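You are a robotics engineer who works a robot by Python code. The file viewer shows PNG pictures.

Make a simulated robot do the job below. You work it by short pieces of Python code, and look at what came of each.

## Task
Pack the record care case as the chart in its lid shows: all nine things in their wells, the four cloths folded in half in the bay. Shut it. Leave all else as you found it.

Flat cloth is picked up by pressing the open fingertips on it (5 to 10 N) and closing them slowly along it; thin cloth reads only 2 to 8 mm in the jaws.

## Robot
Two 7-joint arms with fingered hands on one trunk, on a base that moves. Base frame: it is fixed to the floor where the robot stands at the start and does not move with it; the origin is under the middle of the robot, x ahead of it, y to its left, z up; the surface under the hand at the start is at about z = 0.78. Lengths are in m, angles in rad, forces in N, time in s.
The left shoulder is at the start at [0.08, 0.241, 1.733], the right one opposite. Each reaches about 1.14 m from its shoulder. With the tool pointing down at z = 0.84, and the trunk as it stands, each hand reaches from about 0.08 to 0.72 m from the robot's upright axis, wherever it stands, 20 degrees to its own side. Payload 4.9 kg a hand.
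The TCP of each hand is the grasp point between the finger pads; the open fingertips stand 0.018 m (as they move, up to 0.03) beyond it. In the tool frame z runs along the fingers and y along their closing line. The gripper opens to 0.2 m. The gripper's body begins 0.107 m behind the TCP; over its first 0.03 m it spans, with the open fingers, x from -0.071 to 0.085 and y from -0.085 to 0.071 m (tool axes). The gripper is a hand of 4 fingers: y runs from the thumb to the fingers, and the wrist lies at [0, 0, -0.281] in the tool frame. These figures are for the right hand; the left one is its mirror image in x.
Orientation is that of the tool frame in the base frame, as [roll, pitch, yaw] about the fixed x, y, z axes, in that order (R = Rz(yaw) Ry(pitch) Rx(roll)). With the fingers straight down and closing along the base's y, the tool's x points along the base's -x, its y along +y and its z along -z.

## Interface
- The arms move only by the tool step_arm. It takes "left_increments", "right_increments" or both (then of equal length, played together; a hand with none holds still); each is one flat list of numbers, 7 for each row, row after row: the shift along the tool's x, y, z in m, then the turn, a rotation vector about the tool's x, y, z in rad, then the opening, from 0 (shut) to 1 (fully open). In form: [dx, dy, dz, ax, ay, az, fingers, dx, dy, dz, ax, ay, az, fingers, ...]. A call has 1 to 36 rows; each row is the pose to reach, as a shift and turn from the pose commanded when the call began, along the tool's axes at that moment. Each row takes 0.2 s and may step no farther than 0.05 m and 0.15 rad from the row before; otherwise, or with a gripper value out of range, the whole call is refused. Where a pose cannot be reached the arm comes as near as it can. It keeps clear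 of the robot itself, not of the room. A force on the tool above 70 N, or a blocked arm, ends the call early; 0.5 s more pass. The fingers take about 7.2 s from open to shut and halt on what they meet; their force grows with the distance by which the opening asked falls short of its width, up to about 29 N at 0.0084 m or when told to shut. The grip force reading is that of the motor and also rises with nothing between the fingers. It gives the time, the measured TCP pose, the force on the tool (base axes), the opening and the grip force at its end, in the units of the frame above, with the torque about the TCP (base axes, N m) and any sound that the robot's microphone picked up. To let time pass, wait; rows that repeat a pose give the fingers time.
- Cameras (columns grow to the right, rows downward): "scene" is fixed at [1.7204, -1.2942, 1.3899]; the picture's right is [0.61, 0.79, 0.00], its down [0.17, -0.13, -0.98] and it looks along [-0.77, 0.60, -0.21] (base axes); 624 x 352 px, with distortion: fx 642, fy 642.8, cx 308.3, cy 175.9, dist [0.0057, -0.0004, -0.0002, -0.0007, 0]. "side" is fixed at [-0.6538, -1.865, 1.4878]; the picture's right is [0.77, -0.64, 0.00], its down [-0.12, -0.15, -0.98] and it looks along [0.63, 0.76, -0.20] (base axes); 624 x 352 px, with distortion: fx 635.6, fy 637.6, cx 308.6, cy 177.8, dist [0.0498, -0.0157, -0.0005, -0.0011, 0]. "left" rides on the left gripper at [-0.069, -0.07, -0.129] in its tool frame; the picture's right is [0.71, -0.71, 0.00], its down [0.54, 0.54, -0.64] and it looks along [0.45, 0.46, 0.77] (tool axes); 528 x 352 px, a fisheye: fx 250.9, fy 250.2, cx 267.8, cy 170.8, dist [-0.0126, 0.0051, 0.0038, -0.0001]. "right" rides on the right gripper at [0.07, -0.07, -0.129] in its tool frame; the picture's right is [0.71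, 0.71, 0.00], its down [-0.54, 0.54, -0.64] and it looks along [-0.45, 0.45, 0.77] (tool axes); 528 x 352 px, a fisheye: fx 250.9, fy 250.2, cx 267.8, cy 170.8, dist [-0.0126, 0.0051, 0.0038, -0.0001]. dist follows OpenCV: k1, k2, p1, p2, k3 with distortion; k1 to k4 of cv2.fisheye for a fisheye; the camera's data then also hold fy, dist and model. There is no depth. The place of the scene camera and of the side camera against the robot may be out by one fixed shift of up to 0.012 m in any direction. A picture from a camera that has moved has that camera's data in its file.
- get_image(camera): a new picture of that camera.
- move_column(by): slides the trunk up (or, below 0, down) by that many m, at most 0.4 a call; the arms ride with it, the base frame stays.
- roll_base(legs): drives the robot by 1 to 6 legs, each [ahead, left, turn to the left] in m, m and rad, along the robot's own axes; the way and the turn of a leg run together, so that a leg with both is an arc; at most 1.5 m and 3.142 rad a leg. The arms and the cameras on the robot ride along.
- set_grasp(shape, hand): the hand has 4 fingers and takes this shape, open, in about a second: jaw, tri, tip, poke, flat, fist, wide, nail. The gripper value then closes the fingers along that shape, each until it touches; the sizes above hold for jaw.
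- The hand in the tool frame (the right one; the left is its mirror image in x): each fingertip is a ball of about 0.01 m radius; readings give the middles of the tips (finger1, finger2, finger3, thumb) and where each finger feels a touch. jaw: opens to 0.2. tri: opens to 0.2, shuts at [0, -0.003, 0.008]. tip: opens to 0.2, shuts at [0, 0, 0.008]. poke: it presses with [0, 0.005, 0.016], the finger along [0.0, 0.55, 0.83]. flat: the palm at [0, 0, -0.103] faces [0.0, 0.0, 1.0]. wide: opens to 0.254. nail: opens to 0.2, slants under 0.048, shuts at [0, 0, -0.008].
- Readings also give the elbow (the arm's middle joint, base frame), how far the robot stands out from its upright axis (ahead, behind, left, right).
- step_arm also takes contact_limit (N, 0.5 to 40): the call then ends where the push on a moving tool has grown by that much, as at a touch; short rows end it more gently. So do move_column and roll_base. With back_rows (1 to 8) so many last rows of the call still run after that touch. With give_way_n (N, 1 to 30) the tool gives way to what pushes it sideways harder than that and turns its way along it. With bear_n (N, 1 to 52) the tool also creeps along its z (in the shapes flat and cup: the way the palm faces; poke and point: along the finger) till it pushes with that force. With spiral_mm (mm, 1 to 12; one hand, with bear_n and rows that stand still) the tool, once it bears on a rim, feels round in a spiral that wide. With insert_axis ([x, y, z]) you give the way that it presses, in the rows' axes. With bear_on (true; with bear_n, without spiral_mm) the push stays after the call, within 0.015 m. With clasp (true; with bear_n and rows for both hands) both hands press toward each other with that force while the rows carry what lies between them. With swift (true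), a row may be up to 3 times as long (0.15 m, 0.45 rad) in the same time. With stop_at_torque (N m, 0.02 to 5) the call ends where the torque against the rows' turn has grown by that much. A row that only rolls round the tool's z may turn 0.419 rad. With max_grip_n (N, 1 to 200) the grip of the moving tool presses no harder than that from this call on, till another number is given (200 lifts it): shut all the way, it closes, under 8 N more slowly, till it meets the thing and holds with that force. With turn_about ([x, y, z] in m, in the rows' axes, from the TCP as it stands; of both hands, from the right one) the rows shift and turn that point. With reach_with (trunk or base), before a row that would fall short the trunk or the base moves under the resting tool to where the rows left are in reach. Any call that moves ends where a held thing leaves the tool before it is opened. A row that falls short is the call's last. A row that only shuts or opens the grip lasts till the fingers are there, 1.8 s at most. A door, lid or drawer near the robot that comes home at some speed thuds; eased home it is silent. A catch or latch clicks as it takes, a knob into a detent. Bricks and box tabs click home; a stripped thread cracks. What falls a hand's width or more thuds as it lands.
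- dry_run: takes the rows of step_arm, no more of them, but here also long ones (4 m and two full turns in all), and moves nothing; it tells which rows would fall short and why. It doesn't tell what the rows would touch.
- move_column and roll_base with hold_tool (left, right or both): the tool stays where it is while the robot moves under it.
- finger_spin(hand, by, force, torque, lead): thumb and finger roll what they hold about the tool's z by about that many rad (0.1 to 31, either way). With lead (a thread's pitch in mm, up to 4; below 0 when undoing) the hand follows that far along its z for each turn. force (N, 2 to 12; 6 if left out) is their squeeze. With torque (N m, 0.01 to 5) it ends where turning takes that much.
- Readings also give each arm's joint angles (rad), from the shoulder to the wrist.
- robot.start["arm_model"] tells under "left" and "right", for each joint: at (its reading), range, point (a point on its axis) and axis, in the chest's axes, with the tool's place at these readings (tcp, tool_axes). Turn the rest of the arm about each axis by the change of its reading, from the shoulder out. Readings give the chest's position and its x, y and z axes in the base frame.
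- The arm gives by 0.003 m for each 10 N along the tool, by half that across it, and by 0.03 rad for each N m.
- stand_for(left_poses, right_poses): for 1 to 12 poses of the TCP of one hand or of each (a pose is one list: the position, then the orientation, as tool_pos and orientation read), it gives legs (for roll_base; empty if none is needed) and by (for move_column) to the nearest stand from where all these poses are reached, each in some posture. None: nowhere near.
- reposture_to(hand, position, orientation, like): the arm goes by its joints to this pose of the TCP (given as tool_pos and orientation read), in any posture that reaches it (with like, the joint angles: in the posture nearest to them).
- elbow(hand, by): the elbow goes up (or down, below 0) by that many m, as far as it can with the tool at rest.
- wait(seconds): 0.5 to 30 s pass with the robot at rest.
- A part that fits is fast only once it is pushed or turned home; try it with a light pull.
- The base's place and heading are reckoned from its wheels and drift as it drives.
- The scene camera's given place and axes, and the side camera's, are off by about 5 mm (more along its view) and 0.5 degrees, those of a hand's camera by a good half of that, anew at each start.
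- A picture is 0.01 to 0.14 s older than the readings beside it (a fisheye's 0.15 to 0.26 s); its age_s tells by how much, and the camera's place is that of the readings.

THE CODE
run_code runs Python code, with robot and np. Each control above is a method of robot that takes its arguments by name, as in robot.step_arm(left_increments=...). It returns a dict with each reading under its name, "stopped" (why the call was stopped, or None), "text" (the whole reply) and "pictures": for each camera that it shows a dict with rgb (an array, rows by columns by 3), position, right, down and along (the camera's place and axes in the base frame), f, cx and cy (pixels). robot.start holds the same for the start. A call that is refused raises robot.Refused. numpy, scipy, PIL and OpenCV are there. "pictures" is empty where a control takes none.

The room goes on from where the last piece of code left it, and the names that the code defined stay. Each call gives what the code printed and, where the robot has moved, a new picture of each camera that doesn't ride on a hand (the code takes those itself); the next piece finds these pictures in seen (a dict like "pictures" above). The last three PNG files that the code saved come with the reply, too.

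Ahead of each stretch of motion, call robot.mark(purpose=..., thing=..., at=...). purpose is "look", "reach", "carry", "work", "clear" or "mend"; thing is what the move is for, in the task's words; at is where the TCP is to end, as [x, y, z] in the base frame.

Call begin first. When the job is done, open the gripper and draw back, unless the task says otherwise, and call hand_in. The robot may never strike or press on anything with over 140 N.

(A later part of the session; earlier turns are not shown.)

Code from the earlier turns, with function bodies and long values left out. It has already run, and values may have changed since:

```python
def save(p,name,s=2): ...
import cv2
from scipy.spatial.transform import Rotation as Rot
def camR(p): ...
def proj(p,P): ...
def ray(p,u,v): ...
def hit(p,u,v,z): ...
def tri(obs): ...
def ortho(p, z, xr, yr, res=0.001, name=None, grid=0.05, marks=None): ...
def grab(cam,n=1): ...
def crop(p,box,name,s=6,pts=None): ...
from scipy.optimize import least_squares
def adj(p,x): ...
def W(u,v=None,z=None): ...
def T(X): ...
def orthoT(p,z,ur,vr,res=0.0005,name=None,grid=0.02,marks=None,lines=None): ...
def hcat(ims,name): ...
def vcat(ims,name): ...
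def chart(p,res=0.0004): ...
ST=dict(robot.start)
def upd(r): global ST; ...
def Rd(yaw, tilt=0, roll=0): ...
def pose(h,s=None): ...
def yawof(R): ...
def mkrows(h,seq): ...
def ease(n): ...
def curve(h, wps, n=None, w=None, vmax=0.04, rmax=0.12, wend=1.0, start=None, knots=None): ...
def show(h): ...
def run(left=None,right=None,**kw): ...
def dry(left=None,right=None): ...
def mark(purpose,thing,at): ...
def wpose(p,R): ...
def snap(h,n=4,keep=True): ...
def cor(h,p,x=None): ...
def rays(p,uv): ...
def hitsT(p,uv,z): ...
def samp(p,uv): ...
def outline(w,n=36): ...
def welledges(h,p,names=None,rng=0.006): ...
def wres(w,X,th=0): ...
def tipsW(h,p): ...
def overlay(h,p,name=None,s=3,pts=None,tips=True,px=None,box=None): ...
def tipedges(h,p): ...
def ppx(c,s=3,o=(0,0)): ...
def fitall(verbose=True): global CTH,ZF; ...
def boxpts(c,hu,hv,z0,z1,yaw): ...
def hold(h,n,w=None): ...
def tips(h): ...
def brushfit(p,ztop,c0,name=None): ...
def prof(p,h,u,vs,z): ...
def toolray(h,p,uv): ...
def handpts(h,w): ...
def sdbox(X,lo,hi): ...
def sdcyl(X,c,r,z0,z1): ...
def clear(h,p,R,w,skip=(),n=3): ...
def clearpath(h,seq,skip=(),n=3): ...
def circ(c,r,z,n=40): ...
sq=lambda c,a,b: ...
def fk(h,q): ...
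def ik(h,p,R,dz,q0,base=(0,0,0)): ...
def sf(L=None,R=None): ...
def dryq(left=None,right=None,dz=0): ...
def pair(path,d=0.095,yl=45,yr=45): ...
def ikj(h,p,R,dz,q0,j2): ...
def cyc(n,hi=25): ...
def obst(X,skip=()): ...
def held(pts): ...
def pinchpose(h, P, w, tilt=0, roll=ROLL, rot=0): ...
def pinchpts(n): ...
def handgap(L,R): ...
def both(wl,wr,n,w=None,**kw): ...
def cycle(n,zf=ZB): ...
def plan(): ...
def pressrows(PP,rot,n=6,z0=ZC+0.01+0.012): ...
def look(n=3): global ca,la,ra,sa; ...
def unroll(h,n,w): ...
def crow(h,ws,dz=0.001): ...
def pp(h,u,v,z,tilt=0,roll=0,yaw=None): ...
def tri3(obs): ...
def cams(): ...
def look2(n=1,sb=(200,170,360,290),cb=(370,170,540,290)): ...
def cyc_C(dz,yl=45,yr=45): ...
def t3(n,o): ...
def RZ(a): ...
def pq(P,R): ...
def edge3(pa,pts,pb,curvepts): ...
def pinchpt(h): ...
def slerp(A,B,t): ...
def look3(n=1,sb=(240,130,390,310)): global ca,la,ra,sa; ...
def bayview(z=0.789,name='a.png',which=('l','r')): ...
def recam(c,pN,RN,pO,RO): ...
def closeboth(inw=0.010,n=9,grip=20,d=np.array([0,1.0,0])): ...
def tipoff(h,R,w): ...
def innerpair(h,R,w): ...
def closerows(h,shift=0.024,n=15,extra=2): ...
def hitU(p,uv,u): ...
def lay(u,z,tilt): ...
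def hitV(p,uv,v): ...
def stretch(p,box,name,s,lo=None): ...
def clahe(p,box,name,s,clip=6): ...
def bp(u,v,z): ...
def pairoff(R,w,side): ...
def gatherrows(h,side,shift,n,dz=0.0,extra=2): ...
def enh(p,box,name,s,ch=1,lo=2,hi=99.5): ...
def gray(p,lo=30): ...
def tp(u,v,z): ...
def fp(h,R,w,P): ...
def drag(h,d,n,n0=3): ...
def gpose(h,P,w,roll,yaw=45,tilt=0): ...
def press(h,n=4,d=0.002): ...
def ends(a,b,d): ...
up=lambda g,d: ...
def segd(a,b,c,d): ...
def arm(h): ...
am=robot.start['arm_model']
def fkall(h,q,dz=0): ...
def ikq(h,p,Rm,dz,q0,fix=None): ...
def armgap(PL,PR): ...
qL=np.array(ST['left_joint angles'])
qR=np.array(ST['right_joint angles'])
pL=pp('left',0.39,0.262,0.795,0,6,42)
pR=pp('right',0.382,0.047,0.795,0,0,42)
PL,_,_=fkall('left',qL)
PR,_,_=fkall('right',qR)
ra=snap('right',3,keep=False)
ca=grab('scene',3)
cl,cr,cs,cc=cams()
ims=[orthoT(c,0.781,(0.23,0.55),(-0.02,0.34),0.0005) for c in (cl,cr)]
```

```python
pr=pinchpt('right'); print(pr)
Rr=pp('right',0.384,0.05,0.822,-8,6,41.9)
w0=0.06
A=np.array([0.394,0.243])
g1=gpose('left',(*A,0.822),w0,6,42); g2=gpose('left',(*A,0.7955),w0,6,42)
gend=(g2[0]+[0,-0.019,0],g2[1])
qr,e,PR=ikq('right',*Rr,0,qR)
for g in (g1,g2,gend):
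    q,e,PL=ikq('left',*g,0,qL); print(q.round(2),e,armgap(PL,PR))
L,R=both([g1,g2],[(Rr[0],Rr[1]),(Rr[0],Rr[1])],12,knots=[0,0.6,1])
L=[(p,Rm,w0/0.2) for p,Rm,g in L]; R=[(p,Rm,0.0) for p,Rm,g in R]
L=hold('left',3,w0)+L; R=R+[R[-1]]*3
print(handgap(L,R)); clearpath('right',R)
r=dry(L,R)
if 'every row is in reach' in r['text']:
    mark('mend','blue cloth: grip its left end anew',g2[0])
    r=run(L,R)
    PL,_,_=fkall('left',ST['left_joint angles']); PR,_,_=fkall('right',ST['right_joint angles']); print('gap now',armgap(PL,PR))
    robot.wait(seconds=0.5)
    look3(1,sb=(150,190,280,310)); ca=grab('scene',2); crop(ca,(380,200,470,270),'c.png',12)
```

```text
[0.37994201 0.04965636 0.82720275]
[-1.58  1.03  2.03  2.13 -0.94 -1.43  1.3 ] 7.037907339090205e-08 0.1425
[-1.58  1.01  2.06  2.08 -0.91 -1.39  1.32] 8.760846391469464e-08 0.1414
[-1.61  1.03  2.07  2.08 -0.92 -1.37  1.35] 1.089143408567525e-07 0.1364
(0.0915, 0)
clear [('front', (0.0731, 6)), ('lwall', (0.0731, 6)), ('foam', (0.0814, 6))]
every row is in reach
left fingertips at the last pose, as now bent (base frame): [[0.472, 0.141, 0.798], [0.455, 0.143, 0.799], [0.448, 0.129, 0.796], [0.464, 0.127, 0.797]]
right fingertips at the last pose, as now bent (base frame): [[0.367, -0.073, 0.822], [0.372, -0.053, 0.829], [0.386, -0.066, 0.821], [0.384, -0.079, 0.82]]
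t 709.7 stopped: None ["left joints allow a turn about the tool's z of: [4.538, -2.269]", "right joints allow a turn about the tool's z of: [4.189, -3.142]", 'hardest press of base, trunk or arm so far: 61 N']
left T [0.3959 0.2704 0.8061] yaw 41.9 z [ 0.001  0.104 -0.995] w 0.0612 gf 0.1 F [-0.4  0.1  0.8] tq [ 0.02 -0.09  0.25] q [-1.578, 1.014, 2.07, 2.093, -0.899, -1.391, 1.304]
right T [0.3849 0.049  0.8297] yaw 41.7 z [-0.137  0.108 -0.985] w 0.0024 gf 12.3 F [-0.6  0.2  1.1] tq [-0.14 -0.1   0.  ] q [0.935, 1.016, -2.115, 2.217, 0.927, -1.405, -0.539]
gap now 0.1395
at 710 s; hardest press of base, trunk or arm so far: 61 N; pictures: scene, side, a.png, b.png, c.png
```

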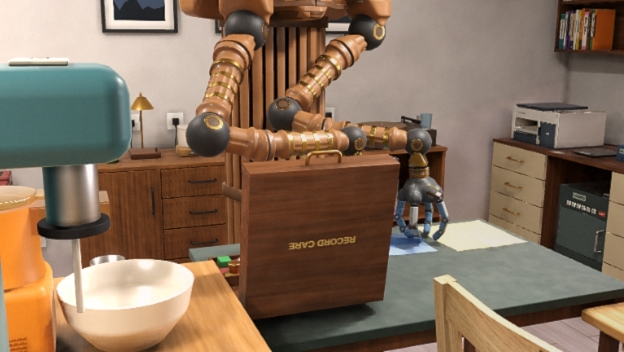

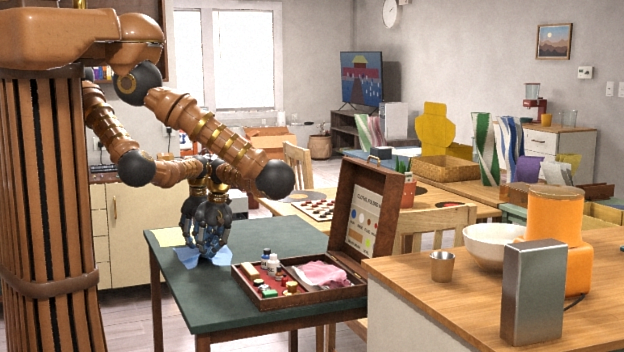

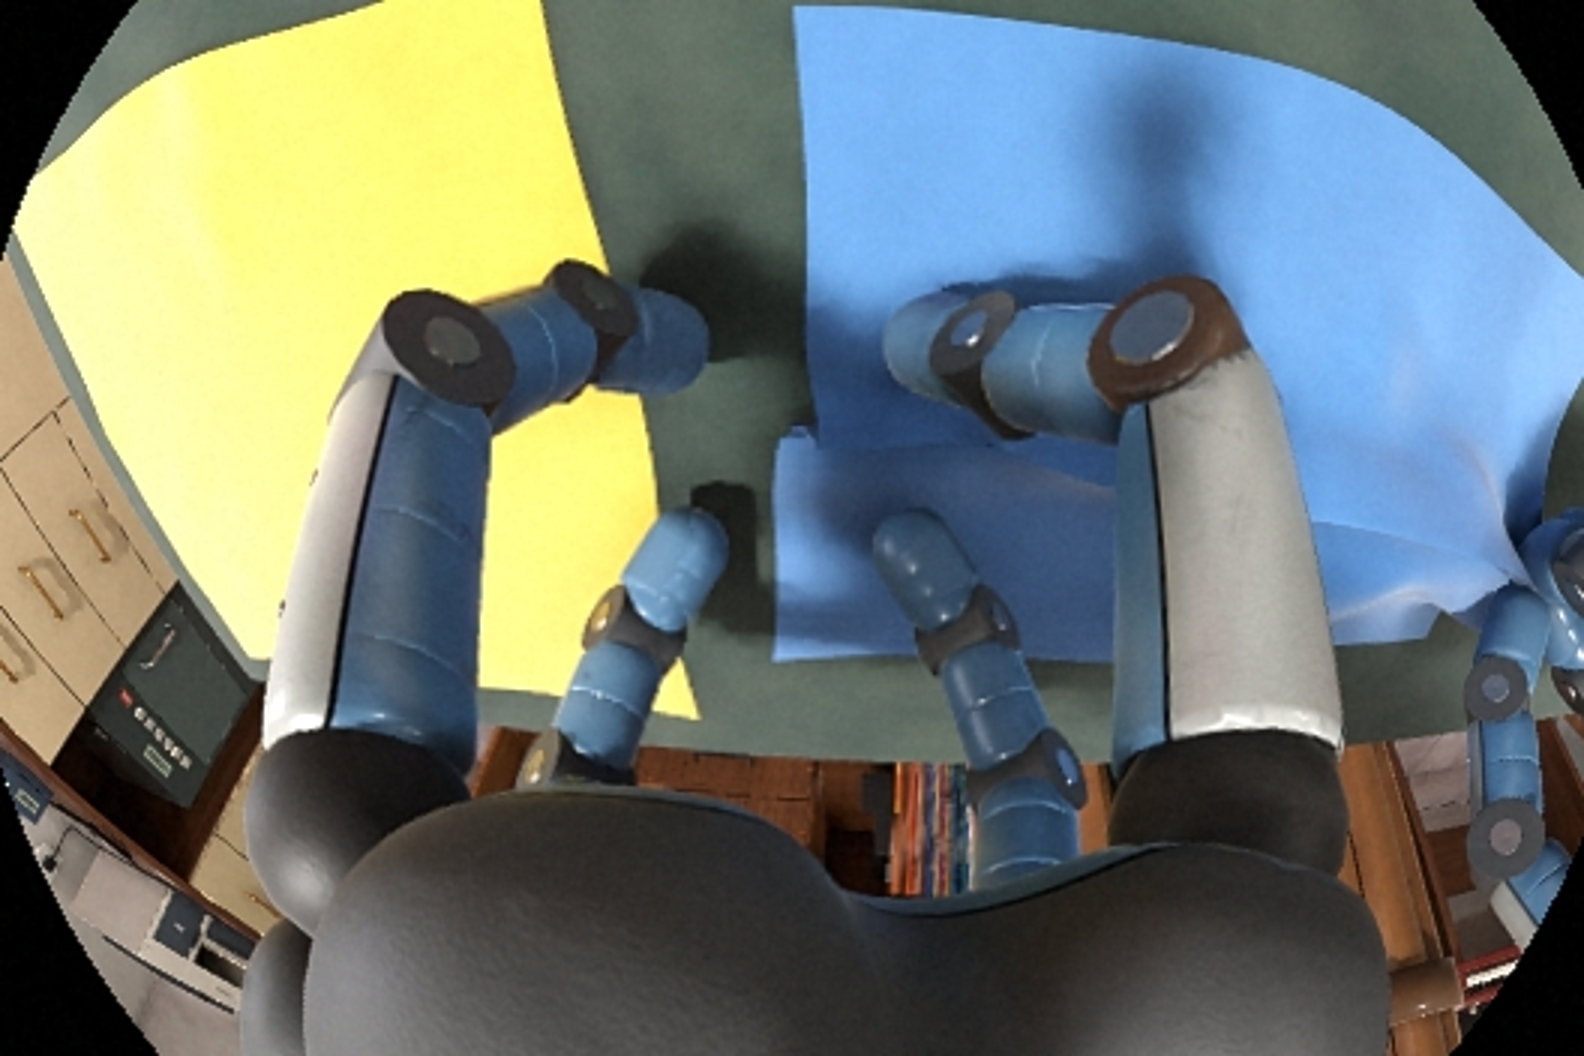

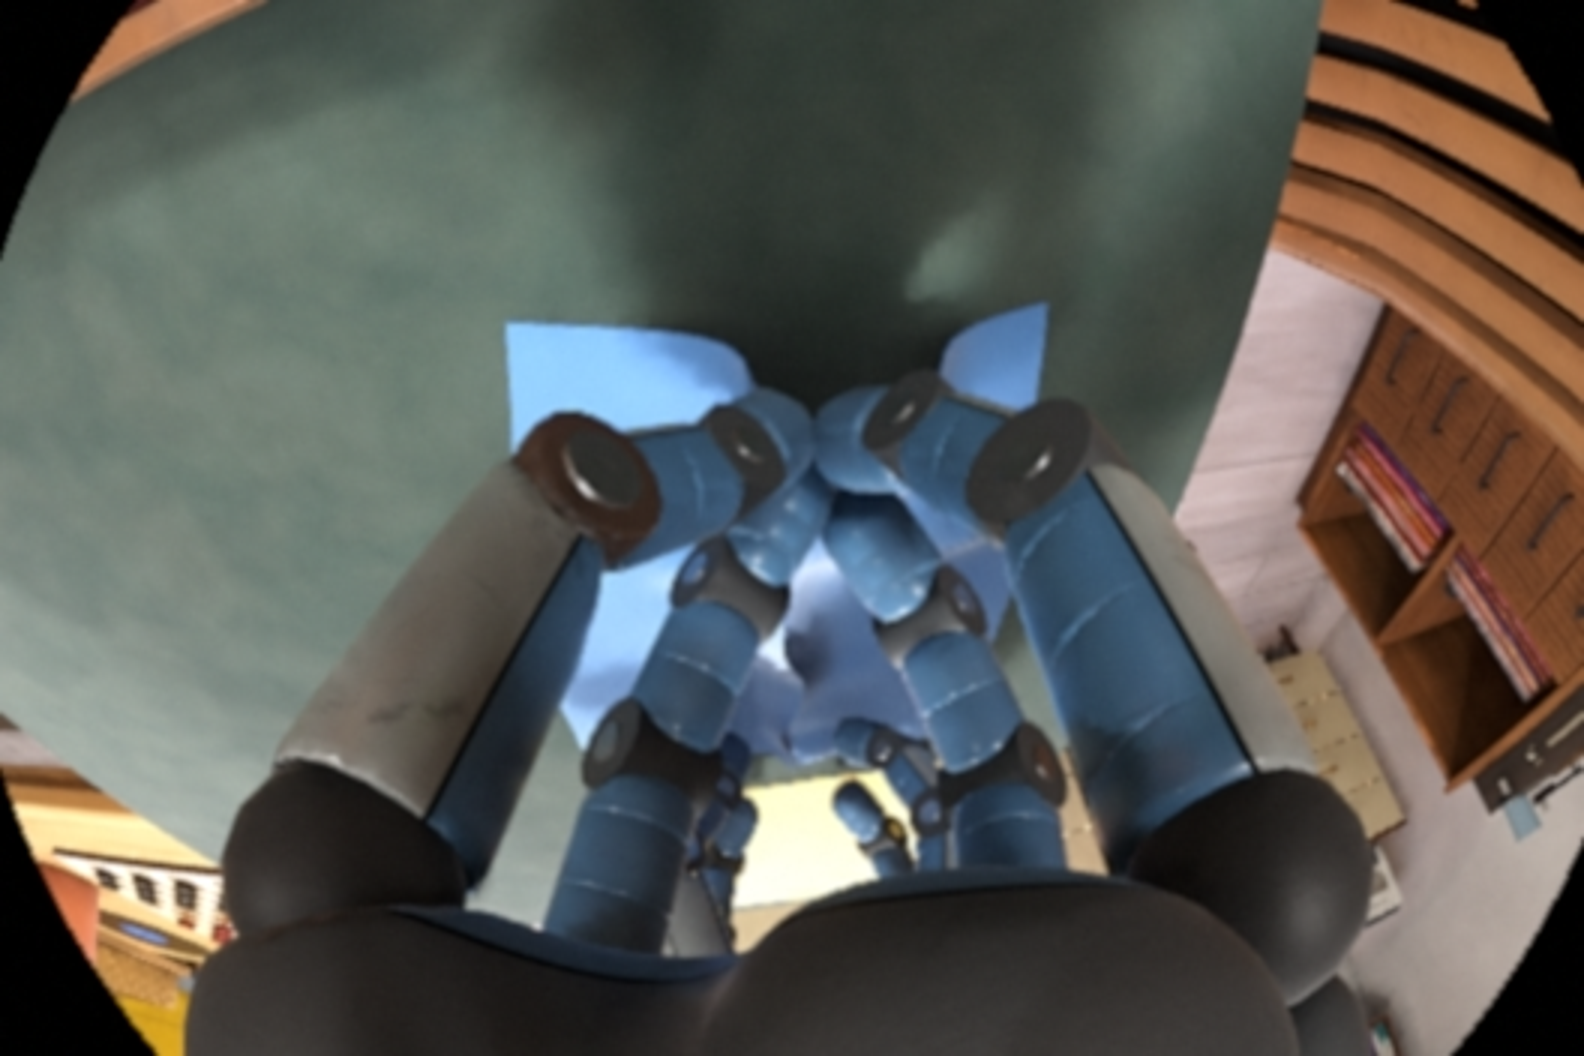

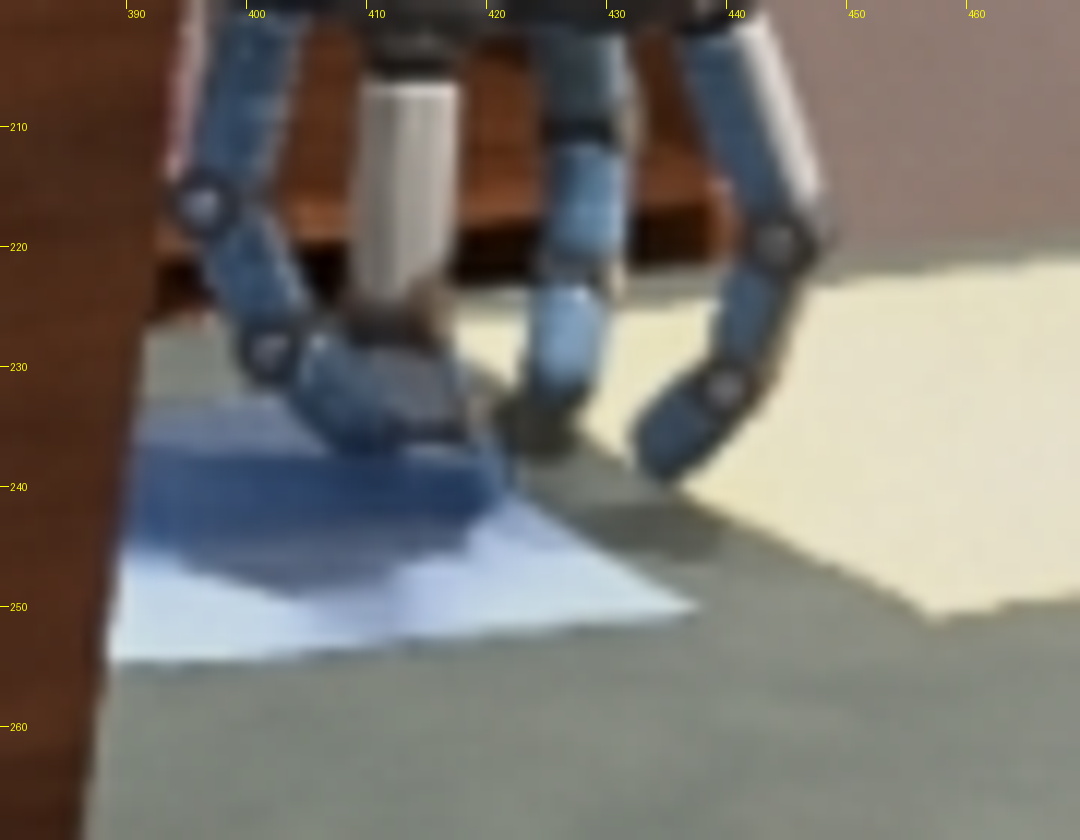

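```python
la=snap('left',4,keep=False); ra=snap('right',4,keep=False); ca=grab('scene',4)
cl,cr,cs,cc=cams()
print(tri3([(cl,(263,143.5)),(cc,(421,236.7))]), tri3([(cl,(259,150)),(cc,(421,236.7))]))
print(hitsT(cl,[(272.5,149),(263,143.5),(268,142.5)],0.783).round(3))
print(hitV(cl,[(263,143.5),(259,150),(259,170)],0.274).round(3))
print(tips('left').round(4))
def enhb(p,box,name,s):
    q=dict(p); g=p['rgb'][...,1].astype(float); u0,v0,u1,v1=box
    sub=p['rgb'][v0:v1,u0:u1].astype(float); m=(sub[...,2]>sub[...,1]+25)
    a,b=np.percentile(g[v0:v1,u0:u1][m],[1,90]); g=np.clip((g-a)/(b-a),0,1)*255
    g=np.clip(g+1.5*(g-cv2.GaussianBlur(g,(0,0),2.0)),0,255)
    q['rgb']=np.dstack([g]*3).astype(np.uint8); return crop(q,box,name,s)
enhb(la,(235,95,385,230),'a.png',8); crop(ra,(225,190,325,285),'b.png',10)
```

```text
(array([0.3946, 0.2744, 0.7877]), [0.0008, 0.0008]) (array([0.3871, 0.2785, 0.7851]), [0.0005, 0.0005])
[[0.387 0.269 0.783]
 [0.392 0.276 0.783]
 [0.393 0.272 0.783]]
[[0.399 0.274 0.793]
 [0.406 0.274 0.811]
 [0.395 0.274 0.817]]
tips [[-0.0406, -0.0001, 0.0083], [-0.0002, 0.0401, 0.009], [0.0398, 0.0001, 0.0074], [0.0002, -0.0396, 0.0079]]
[[0.4261 0.2982 0.8007]
 [0.3692 0.301  0.8002]
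 [0.3663 0.2447 0.796 ]
 [0.4223 0.2418 0.7952]]
at 710 s; hardest press of base, trunk or arm so far: 61 N; pictures: a.png, b.png
```

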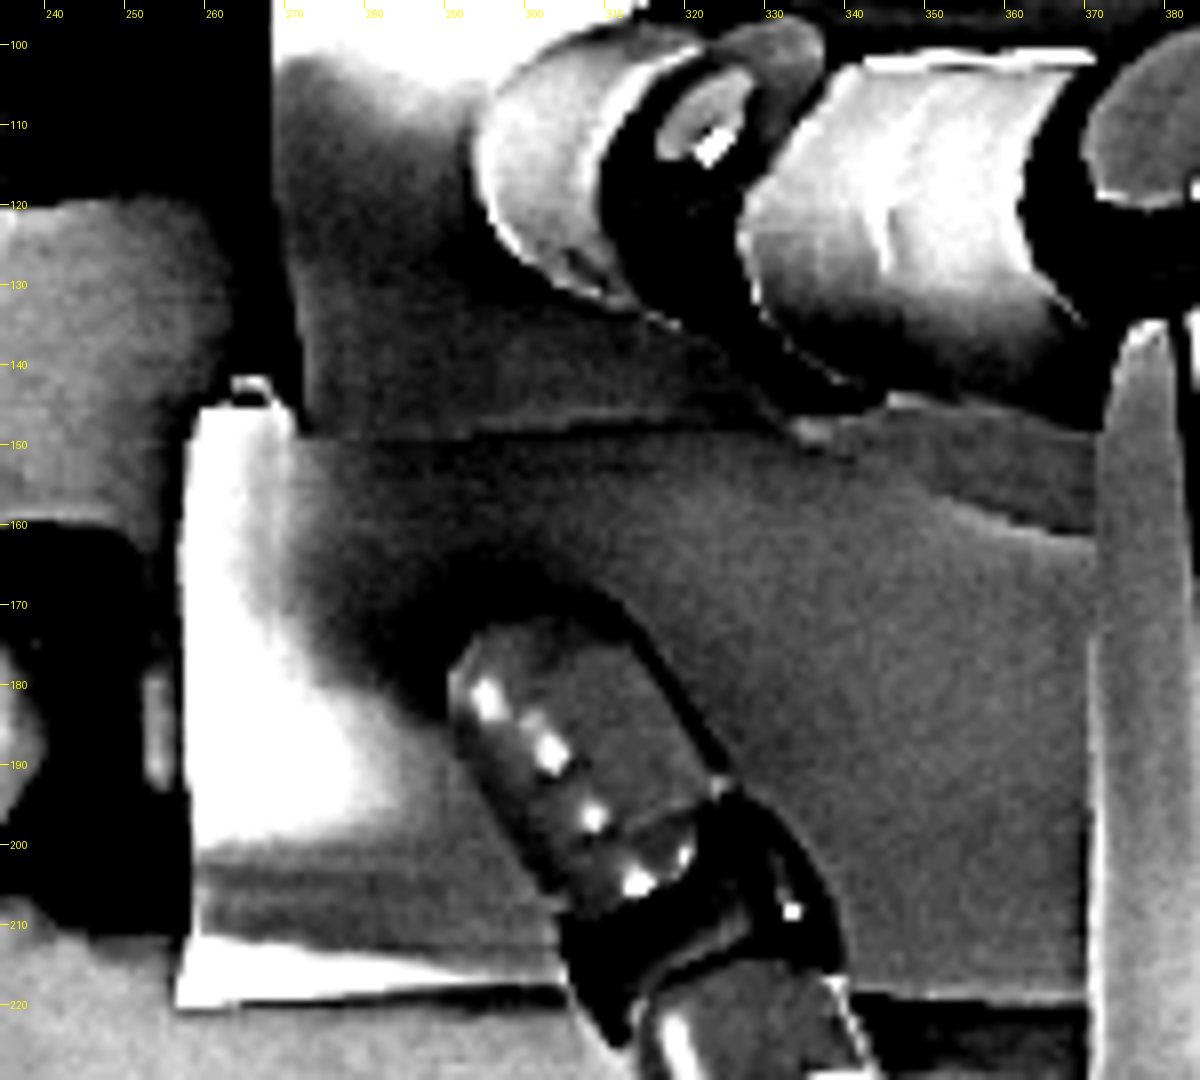

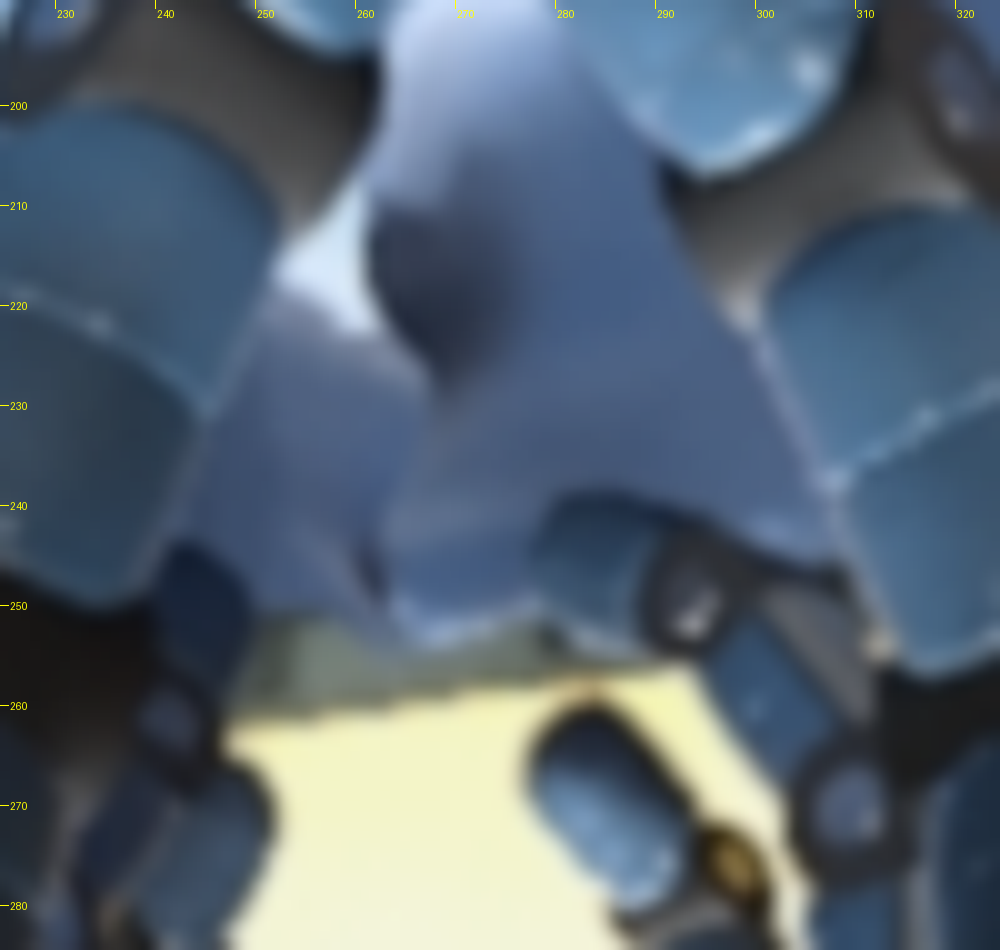

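```python
mark('work','blue cloth: pinch up',pose('left')[0]+[0,-0.019,-0.003])
r=run(press('left',4,0.003),bear_n=7)
print(tips('left').round(4))
r=run(closerows('left',0.019,11,3),bear_n=7,max_grip_n=12)
print(tips('left').round(4))
PL,_,_=fkall('left',ST['left_joint angles']); PR,_,_=fkall('right',ST['right_joint angles']); print('gap now',armgap(PL,PR))
robot.wait(seconds=0.5)
look3(2,sb=(150,190,280,310)); ca=grab('scene',2); crop(ca,(380,200,470,270),'c.png',12)
```

```text
t 711.2 stopped: None ['left_touch: [-, -, [0.0383, -0.0058, 0.0197], [0.0061, -0.041, 0.0187]]', "left joints allow a turn about the tool's z of: [4.538, -2.269]", 'hardest press of base, trunk or arm so far: 61 N']
left T [0.3959 0.2707 0.8022] yaw 41.8 z [ 0.006  0.098 -0.995] w 0.0605 gf 0.2 F [-0.4 -1.9  9.2] tq [-0.21  0.12  0.3 ] q [-1.574, 1.011, 2.077, 2.087, -0.885, -1.389, 1.297]
tips [[-0.0406, -0.0001, 0.0083], [-0.0002, 0.0401, 0.009], [0.0398, 0.0001, 0.0074], [0.0, -0.0396, 0.0077]]
[[0.4262 0.2984 0.7968]
 [0.3693 0.3014 0.796 ]
 [0.3663 0.245  0.7921]
 [0.4225 0.2421 0.7918]]
t 714.2 stopped: None ["left joints allow a turn about the tool's z of: [4.538, -2.269]", 'hardest press of base, trunk or arm so far: 61 N']
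left T [0.3968 0.2521 0.801 ] yaw 41.8 z [ 0.003  0.106 -0.994] w 0.0018 gf 11.7 F [0.  0.5 6.3] tq [-0.07 -0.15  0.2 ] q [-1.607, 1.031, 2.084, 2.08, -0.908, -1.361, 1.337]
tips [[-0.0107, -0.0022, 0.0098], [0.0013, 0.0134, 0.0087], [0.0117, 0.0039, 0.0091], [0.0002, -0.0121, 0.0082]]
[[0.4063 0.2586 0.7919]
 [0.3869 0.262  0.7933]
 [0.3856 0.2481 0.7914]
 [0.4048 0.2438 0.7919]]
gap now 0.1341
at 715 s; hardest press of base, trunk or arm so far: 61 N; pictures: scene, side, a.png, b.png, c.png
```

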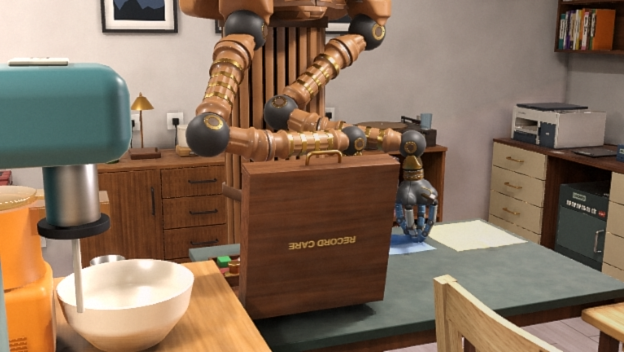

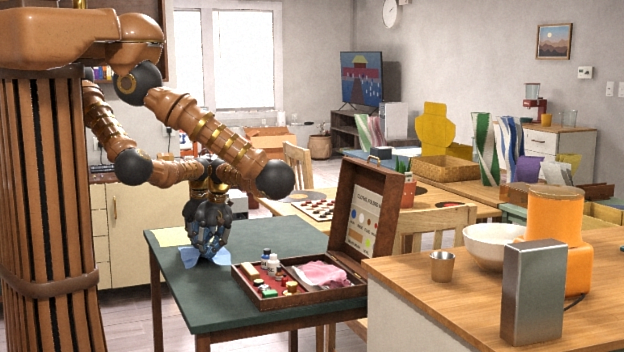

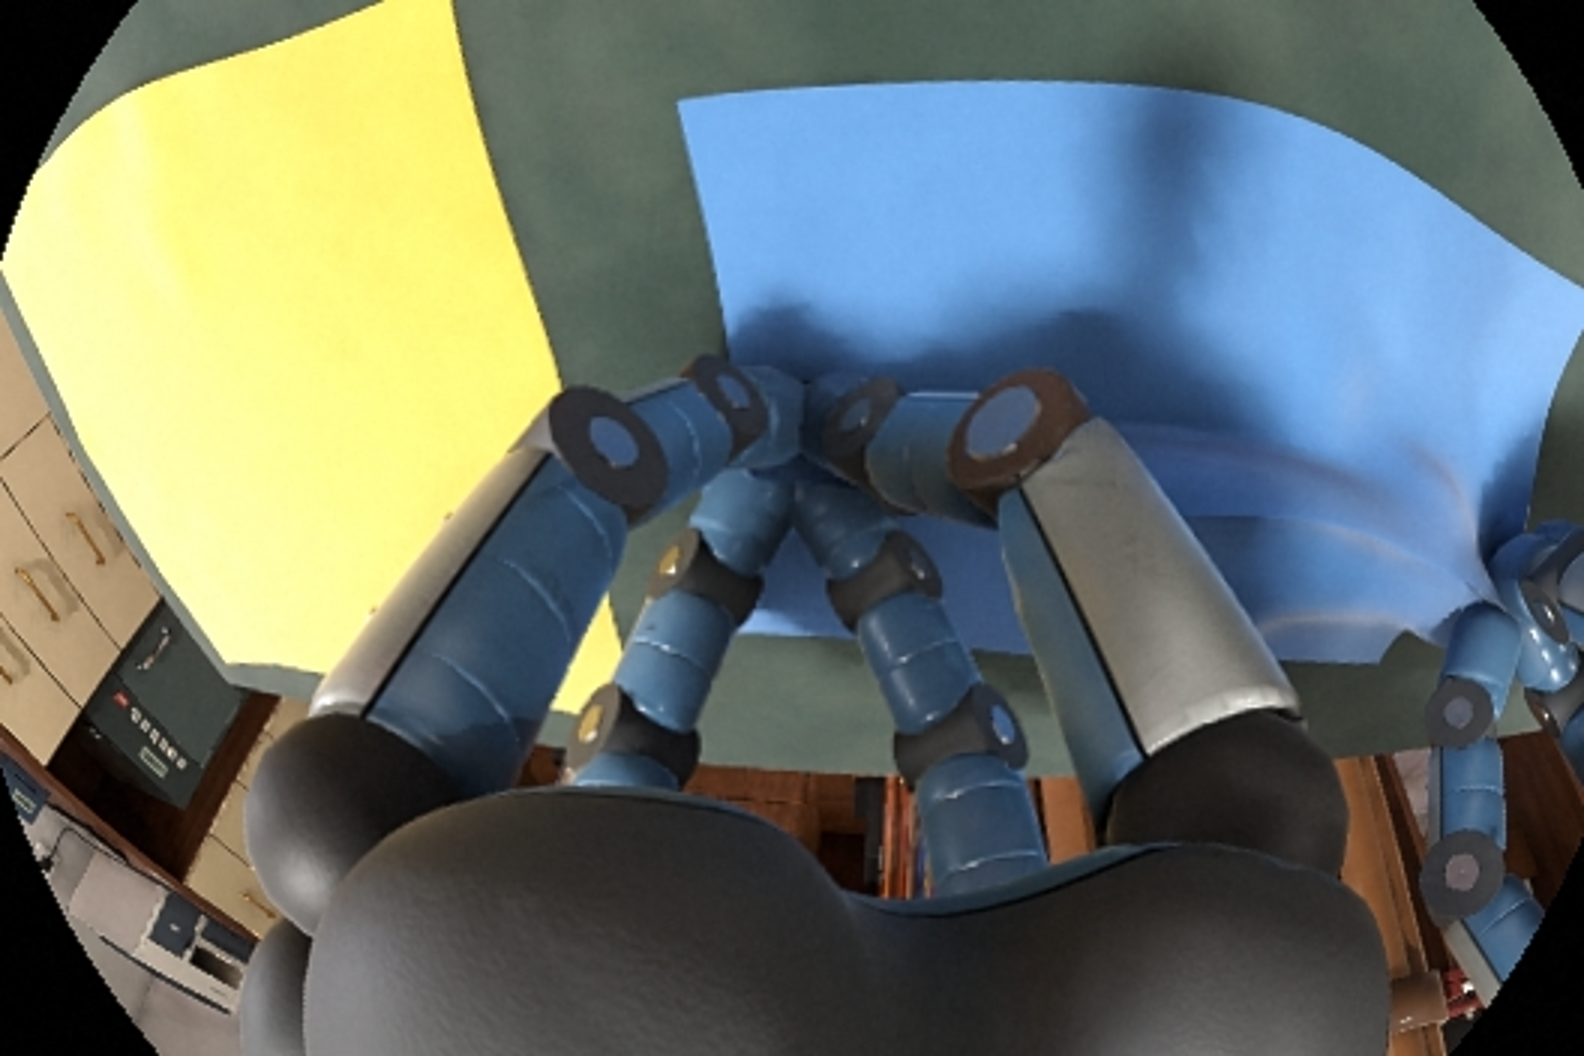

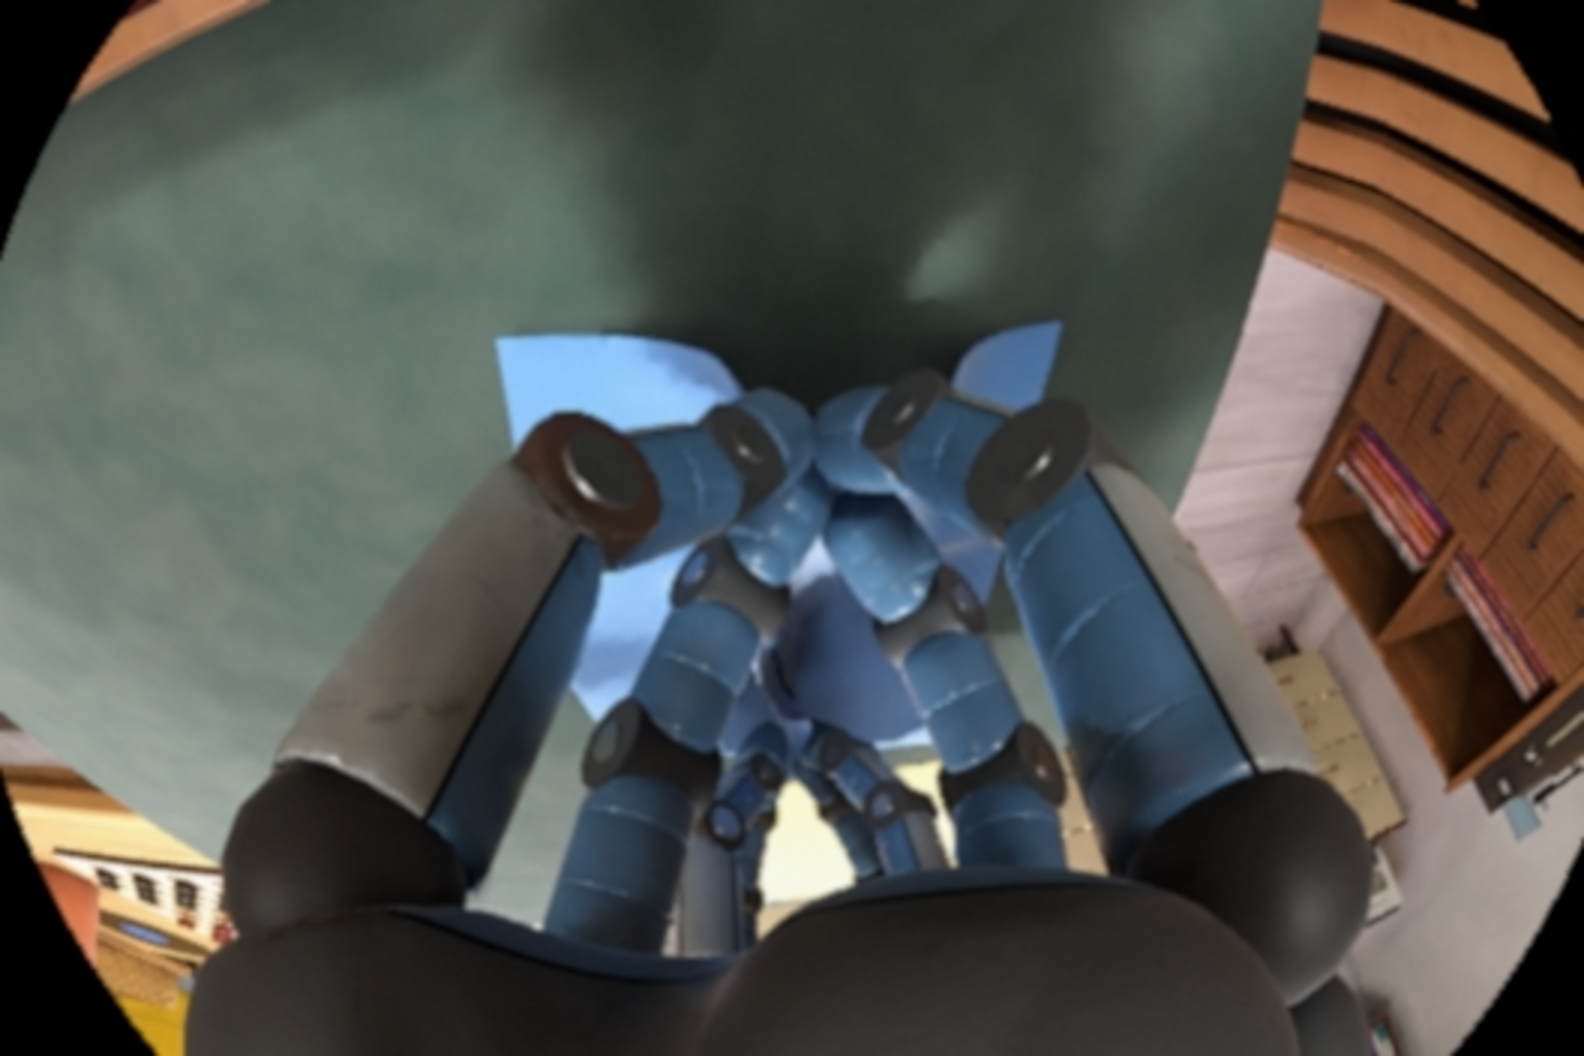

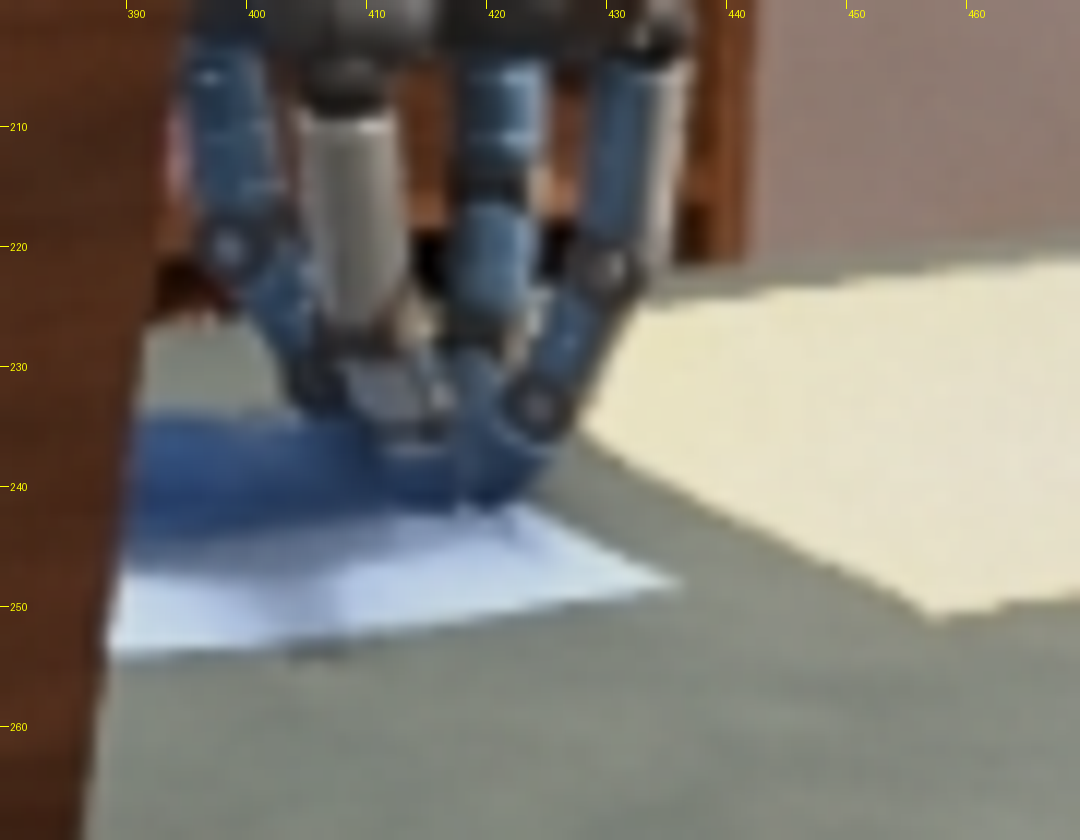

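```python
pl,pr=pinchpt('left'),pinchpt('right'); print(pl,pr,np.linalg.norm(pl-pr))
wl=[pp('left',0.396,0.251,0.83,0,3,42),pp('left',0.40,0.250,0.89,0,0,42.5),pp('left',0.43,0.245,0.955,0,0,43)]
wr=[pp('right',0.385,0.051,0.835,-7,5,42),pp('right',0.391,0.050,0.89,-6,4,42.5),pp('right',0.426,0.044,0.955,-4,3,43)]
L,R=both(wl,wr,20,knots=[0,0.28,0.62,1])
def gaps(L,R,step=3,dz=0):
    ql=np.array(ST['left_joint angles']); qr=np.array(ST['right_joint angles']); out=[]
    for i in list(range(0,len(L),step))+[len(L)-1]:
        ql,e1,PL=ikq('left',L[i][0],L[i][1],dz,ql); qr,e2,PR=ikq('right',R[i][0],R[i][1],dz,qr); out.append(round(float(armgap(PL,PR)),3))
    return out
def gapnow():
    PL,_,_=fkall('left',ST['left_joint angles']); PR,_,_=fkall('right',ST['right_joint angles']); return armgap(PL,PR)
print(gaps(L,R))
r=dry(L,R)
if 'every row is in reach' in r['text']:
    mark('carry','blue cloth',wl[-1][0])
    r=run(L,R); print(gapnow())
    robot.wait(seconds=0.5)
    look3(2,sb=(160,160,270,280)); ca=grab('scene',2); crop(ca,(380,150,470,260),'b.png',9)
```

```text
[0.39685565 0.25290827 0.7930447 ] [0.38406087 0.04968756 0.82202541] 0.20567509129756287
[0.136, 0.134, 0.13, 0.123, 0.116, 0.113, 0.113, 0.113]
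every row is in reach
left fingertips at the last pose, as now bent (base frame): [[0.494, 0.104, 0.952], [0.477, 0.113, 0.952], [0.471, 0.1, 0.952], [0.489, 0.091, 0.953]]
right fingertips at the last pose, as now bent (base frame): [[0.405, -0.091, 0.955], [0.409, -0.071, 0.96], [0.423, -0.083, 0.955], [0.422, -0.097, 0.954]]
t 719.1 stopped: None ["left joints allow a turn about the tool's z of: [4.363, -1.92]", "right joints allow a turn about the tool's z of: [3.665, -2.793]", 'hardest press of base, trunk or arm so far: 61 N']
left T [0.4294 0.2463 0.9612] yaw 43.2 z [-0.004 -0.002 -1.   ] w 0.0018 gf 12.4 F [-0.9  0.1  0.6] tq [-0.   -0.16 -0.08] q [-1.463, 1.187, 1.777, 2.232, -1.145, -1.655, 1.22]
right T [0.4266 0.0443 0.9631] yaw 43.2 z [-0.069  0.049 -0.996] w 0.0024 gf 12.0 F [-0.9 -0.1  0.7] tq [ 0.02 -0.12 -0.07] q [0.845, 1.154, -1.826, 2.356, 1.152, -1.628, -0.469]
0.1094
at 720 s; hardest press of base, trunk or arm so far: 61 N; pictures: scene, side, a.png, c.png, b.png
```

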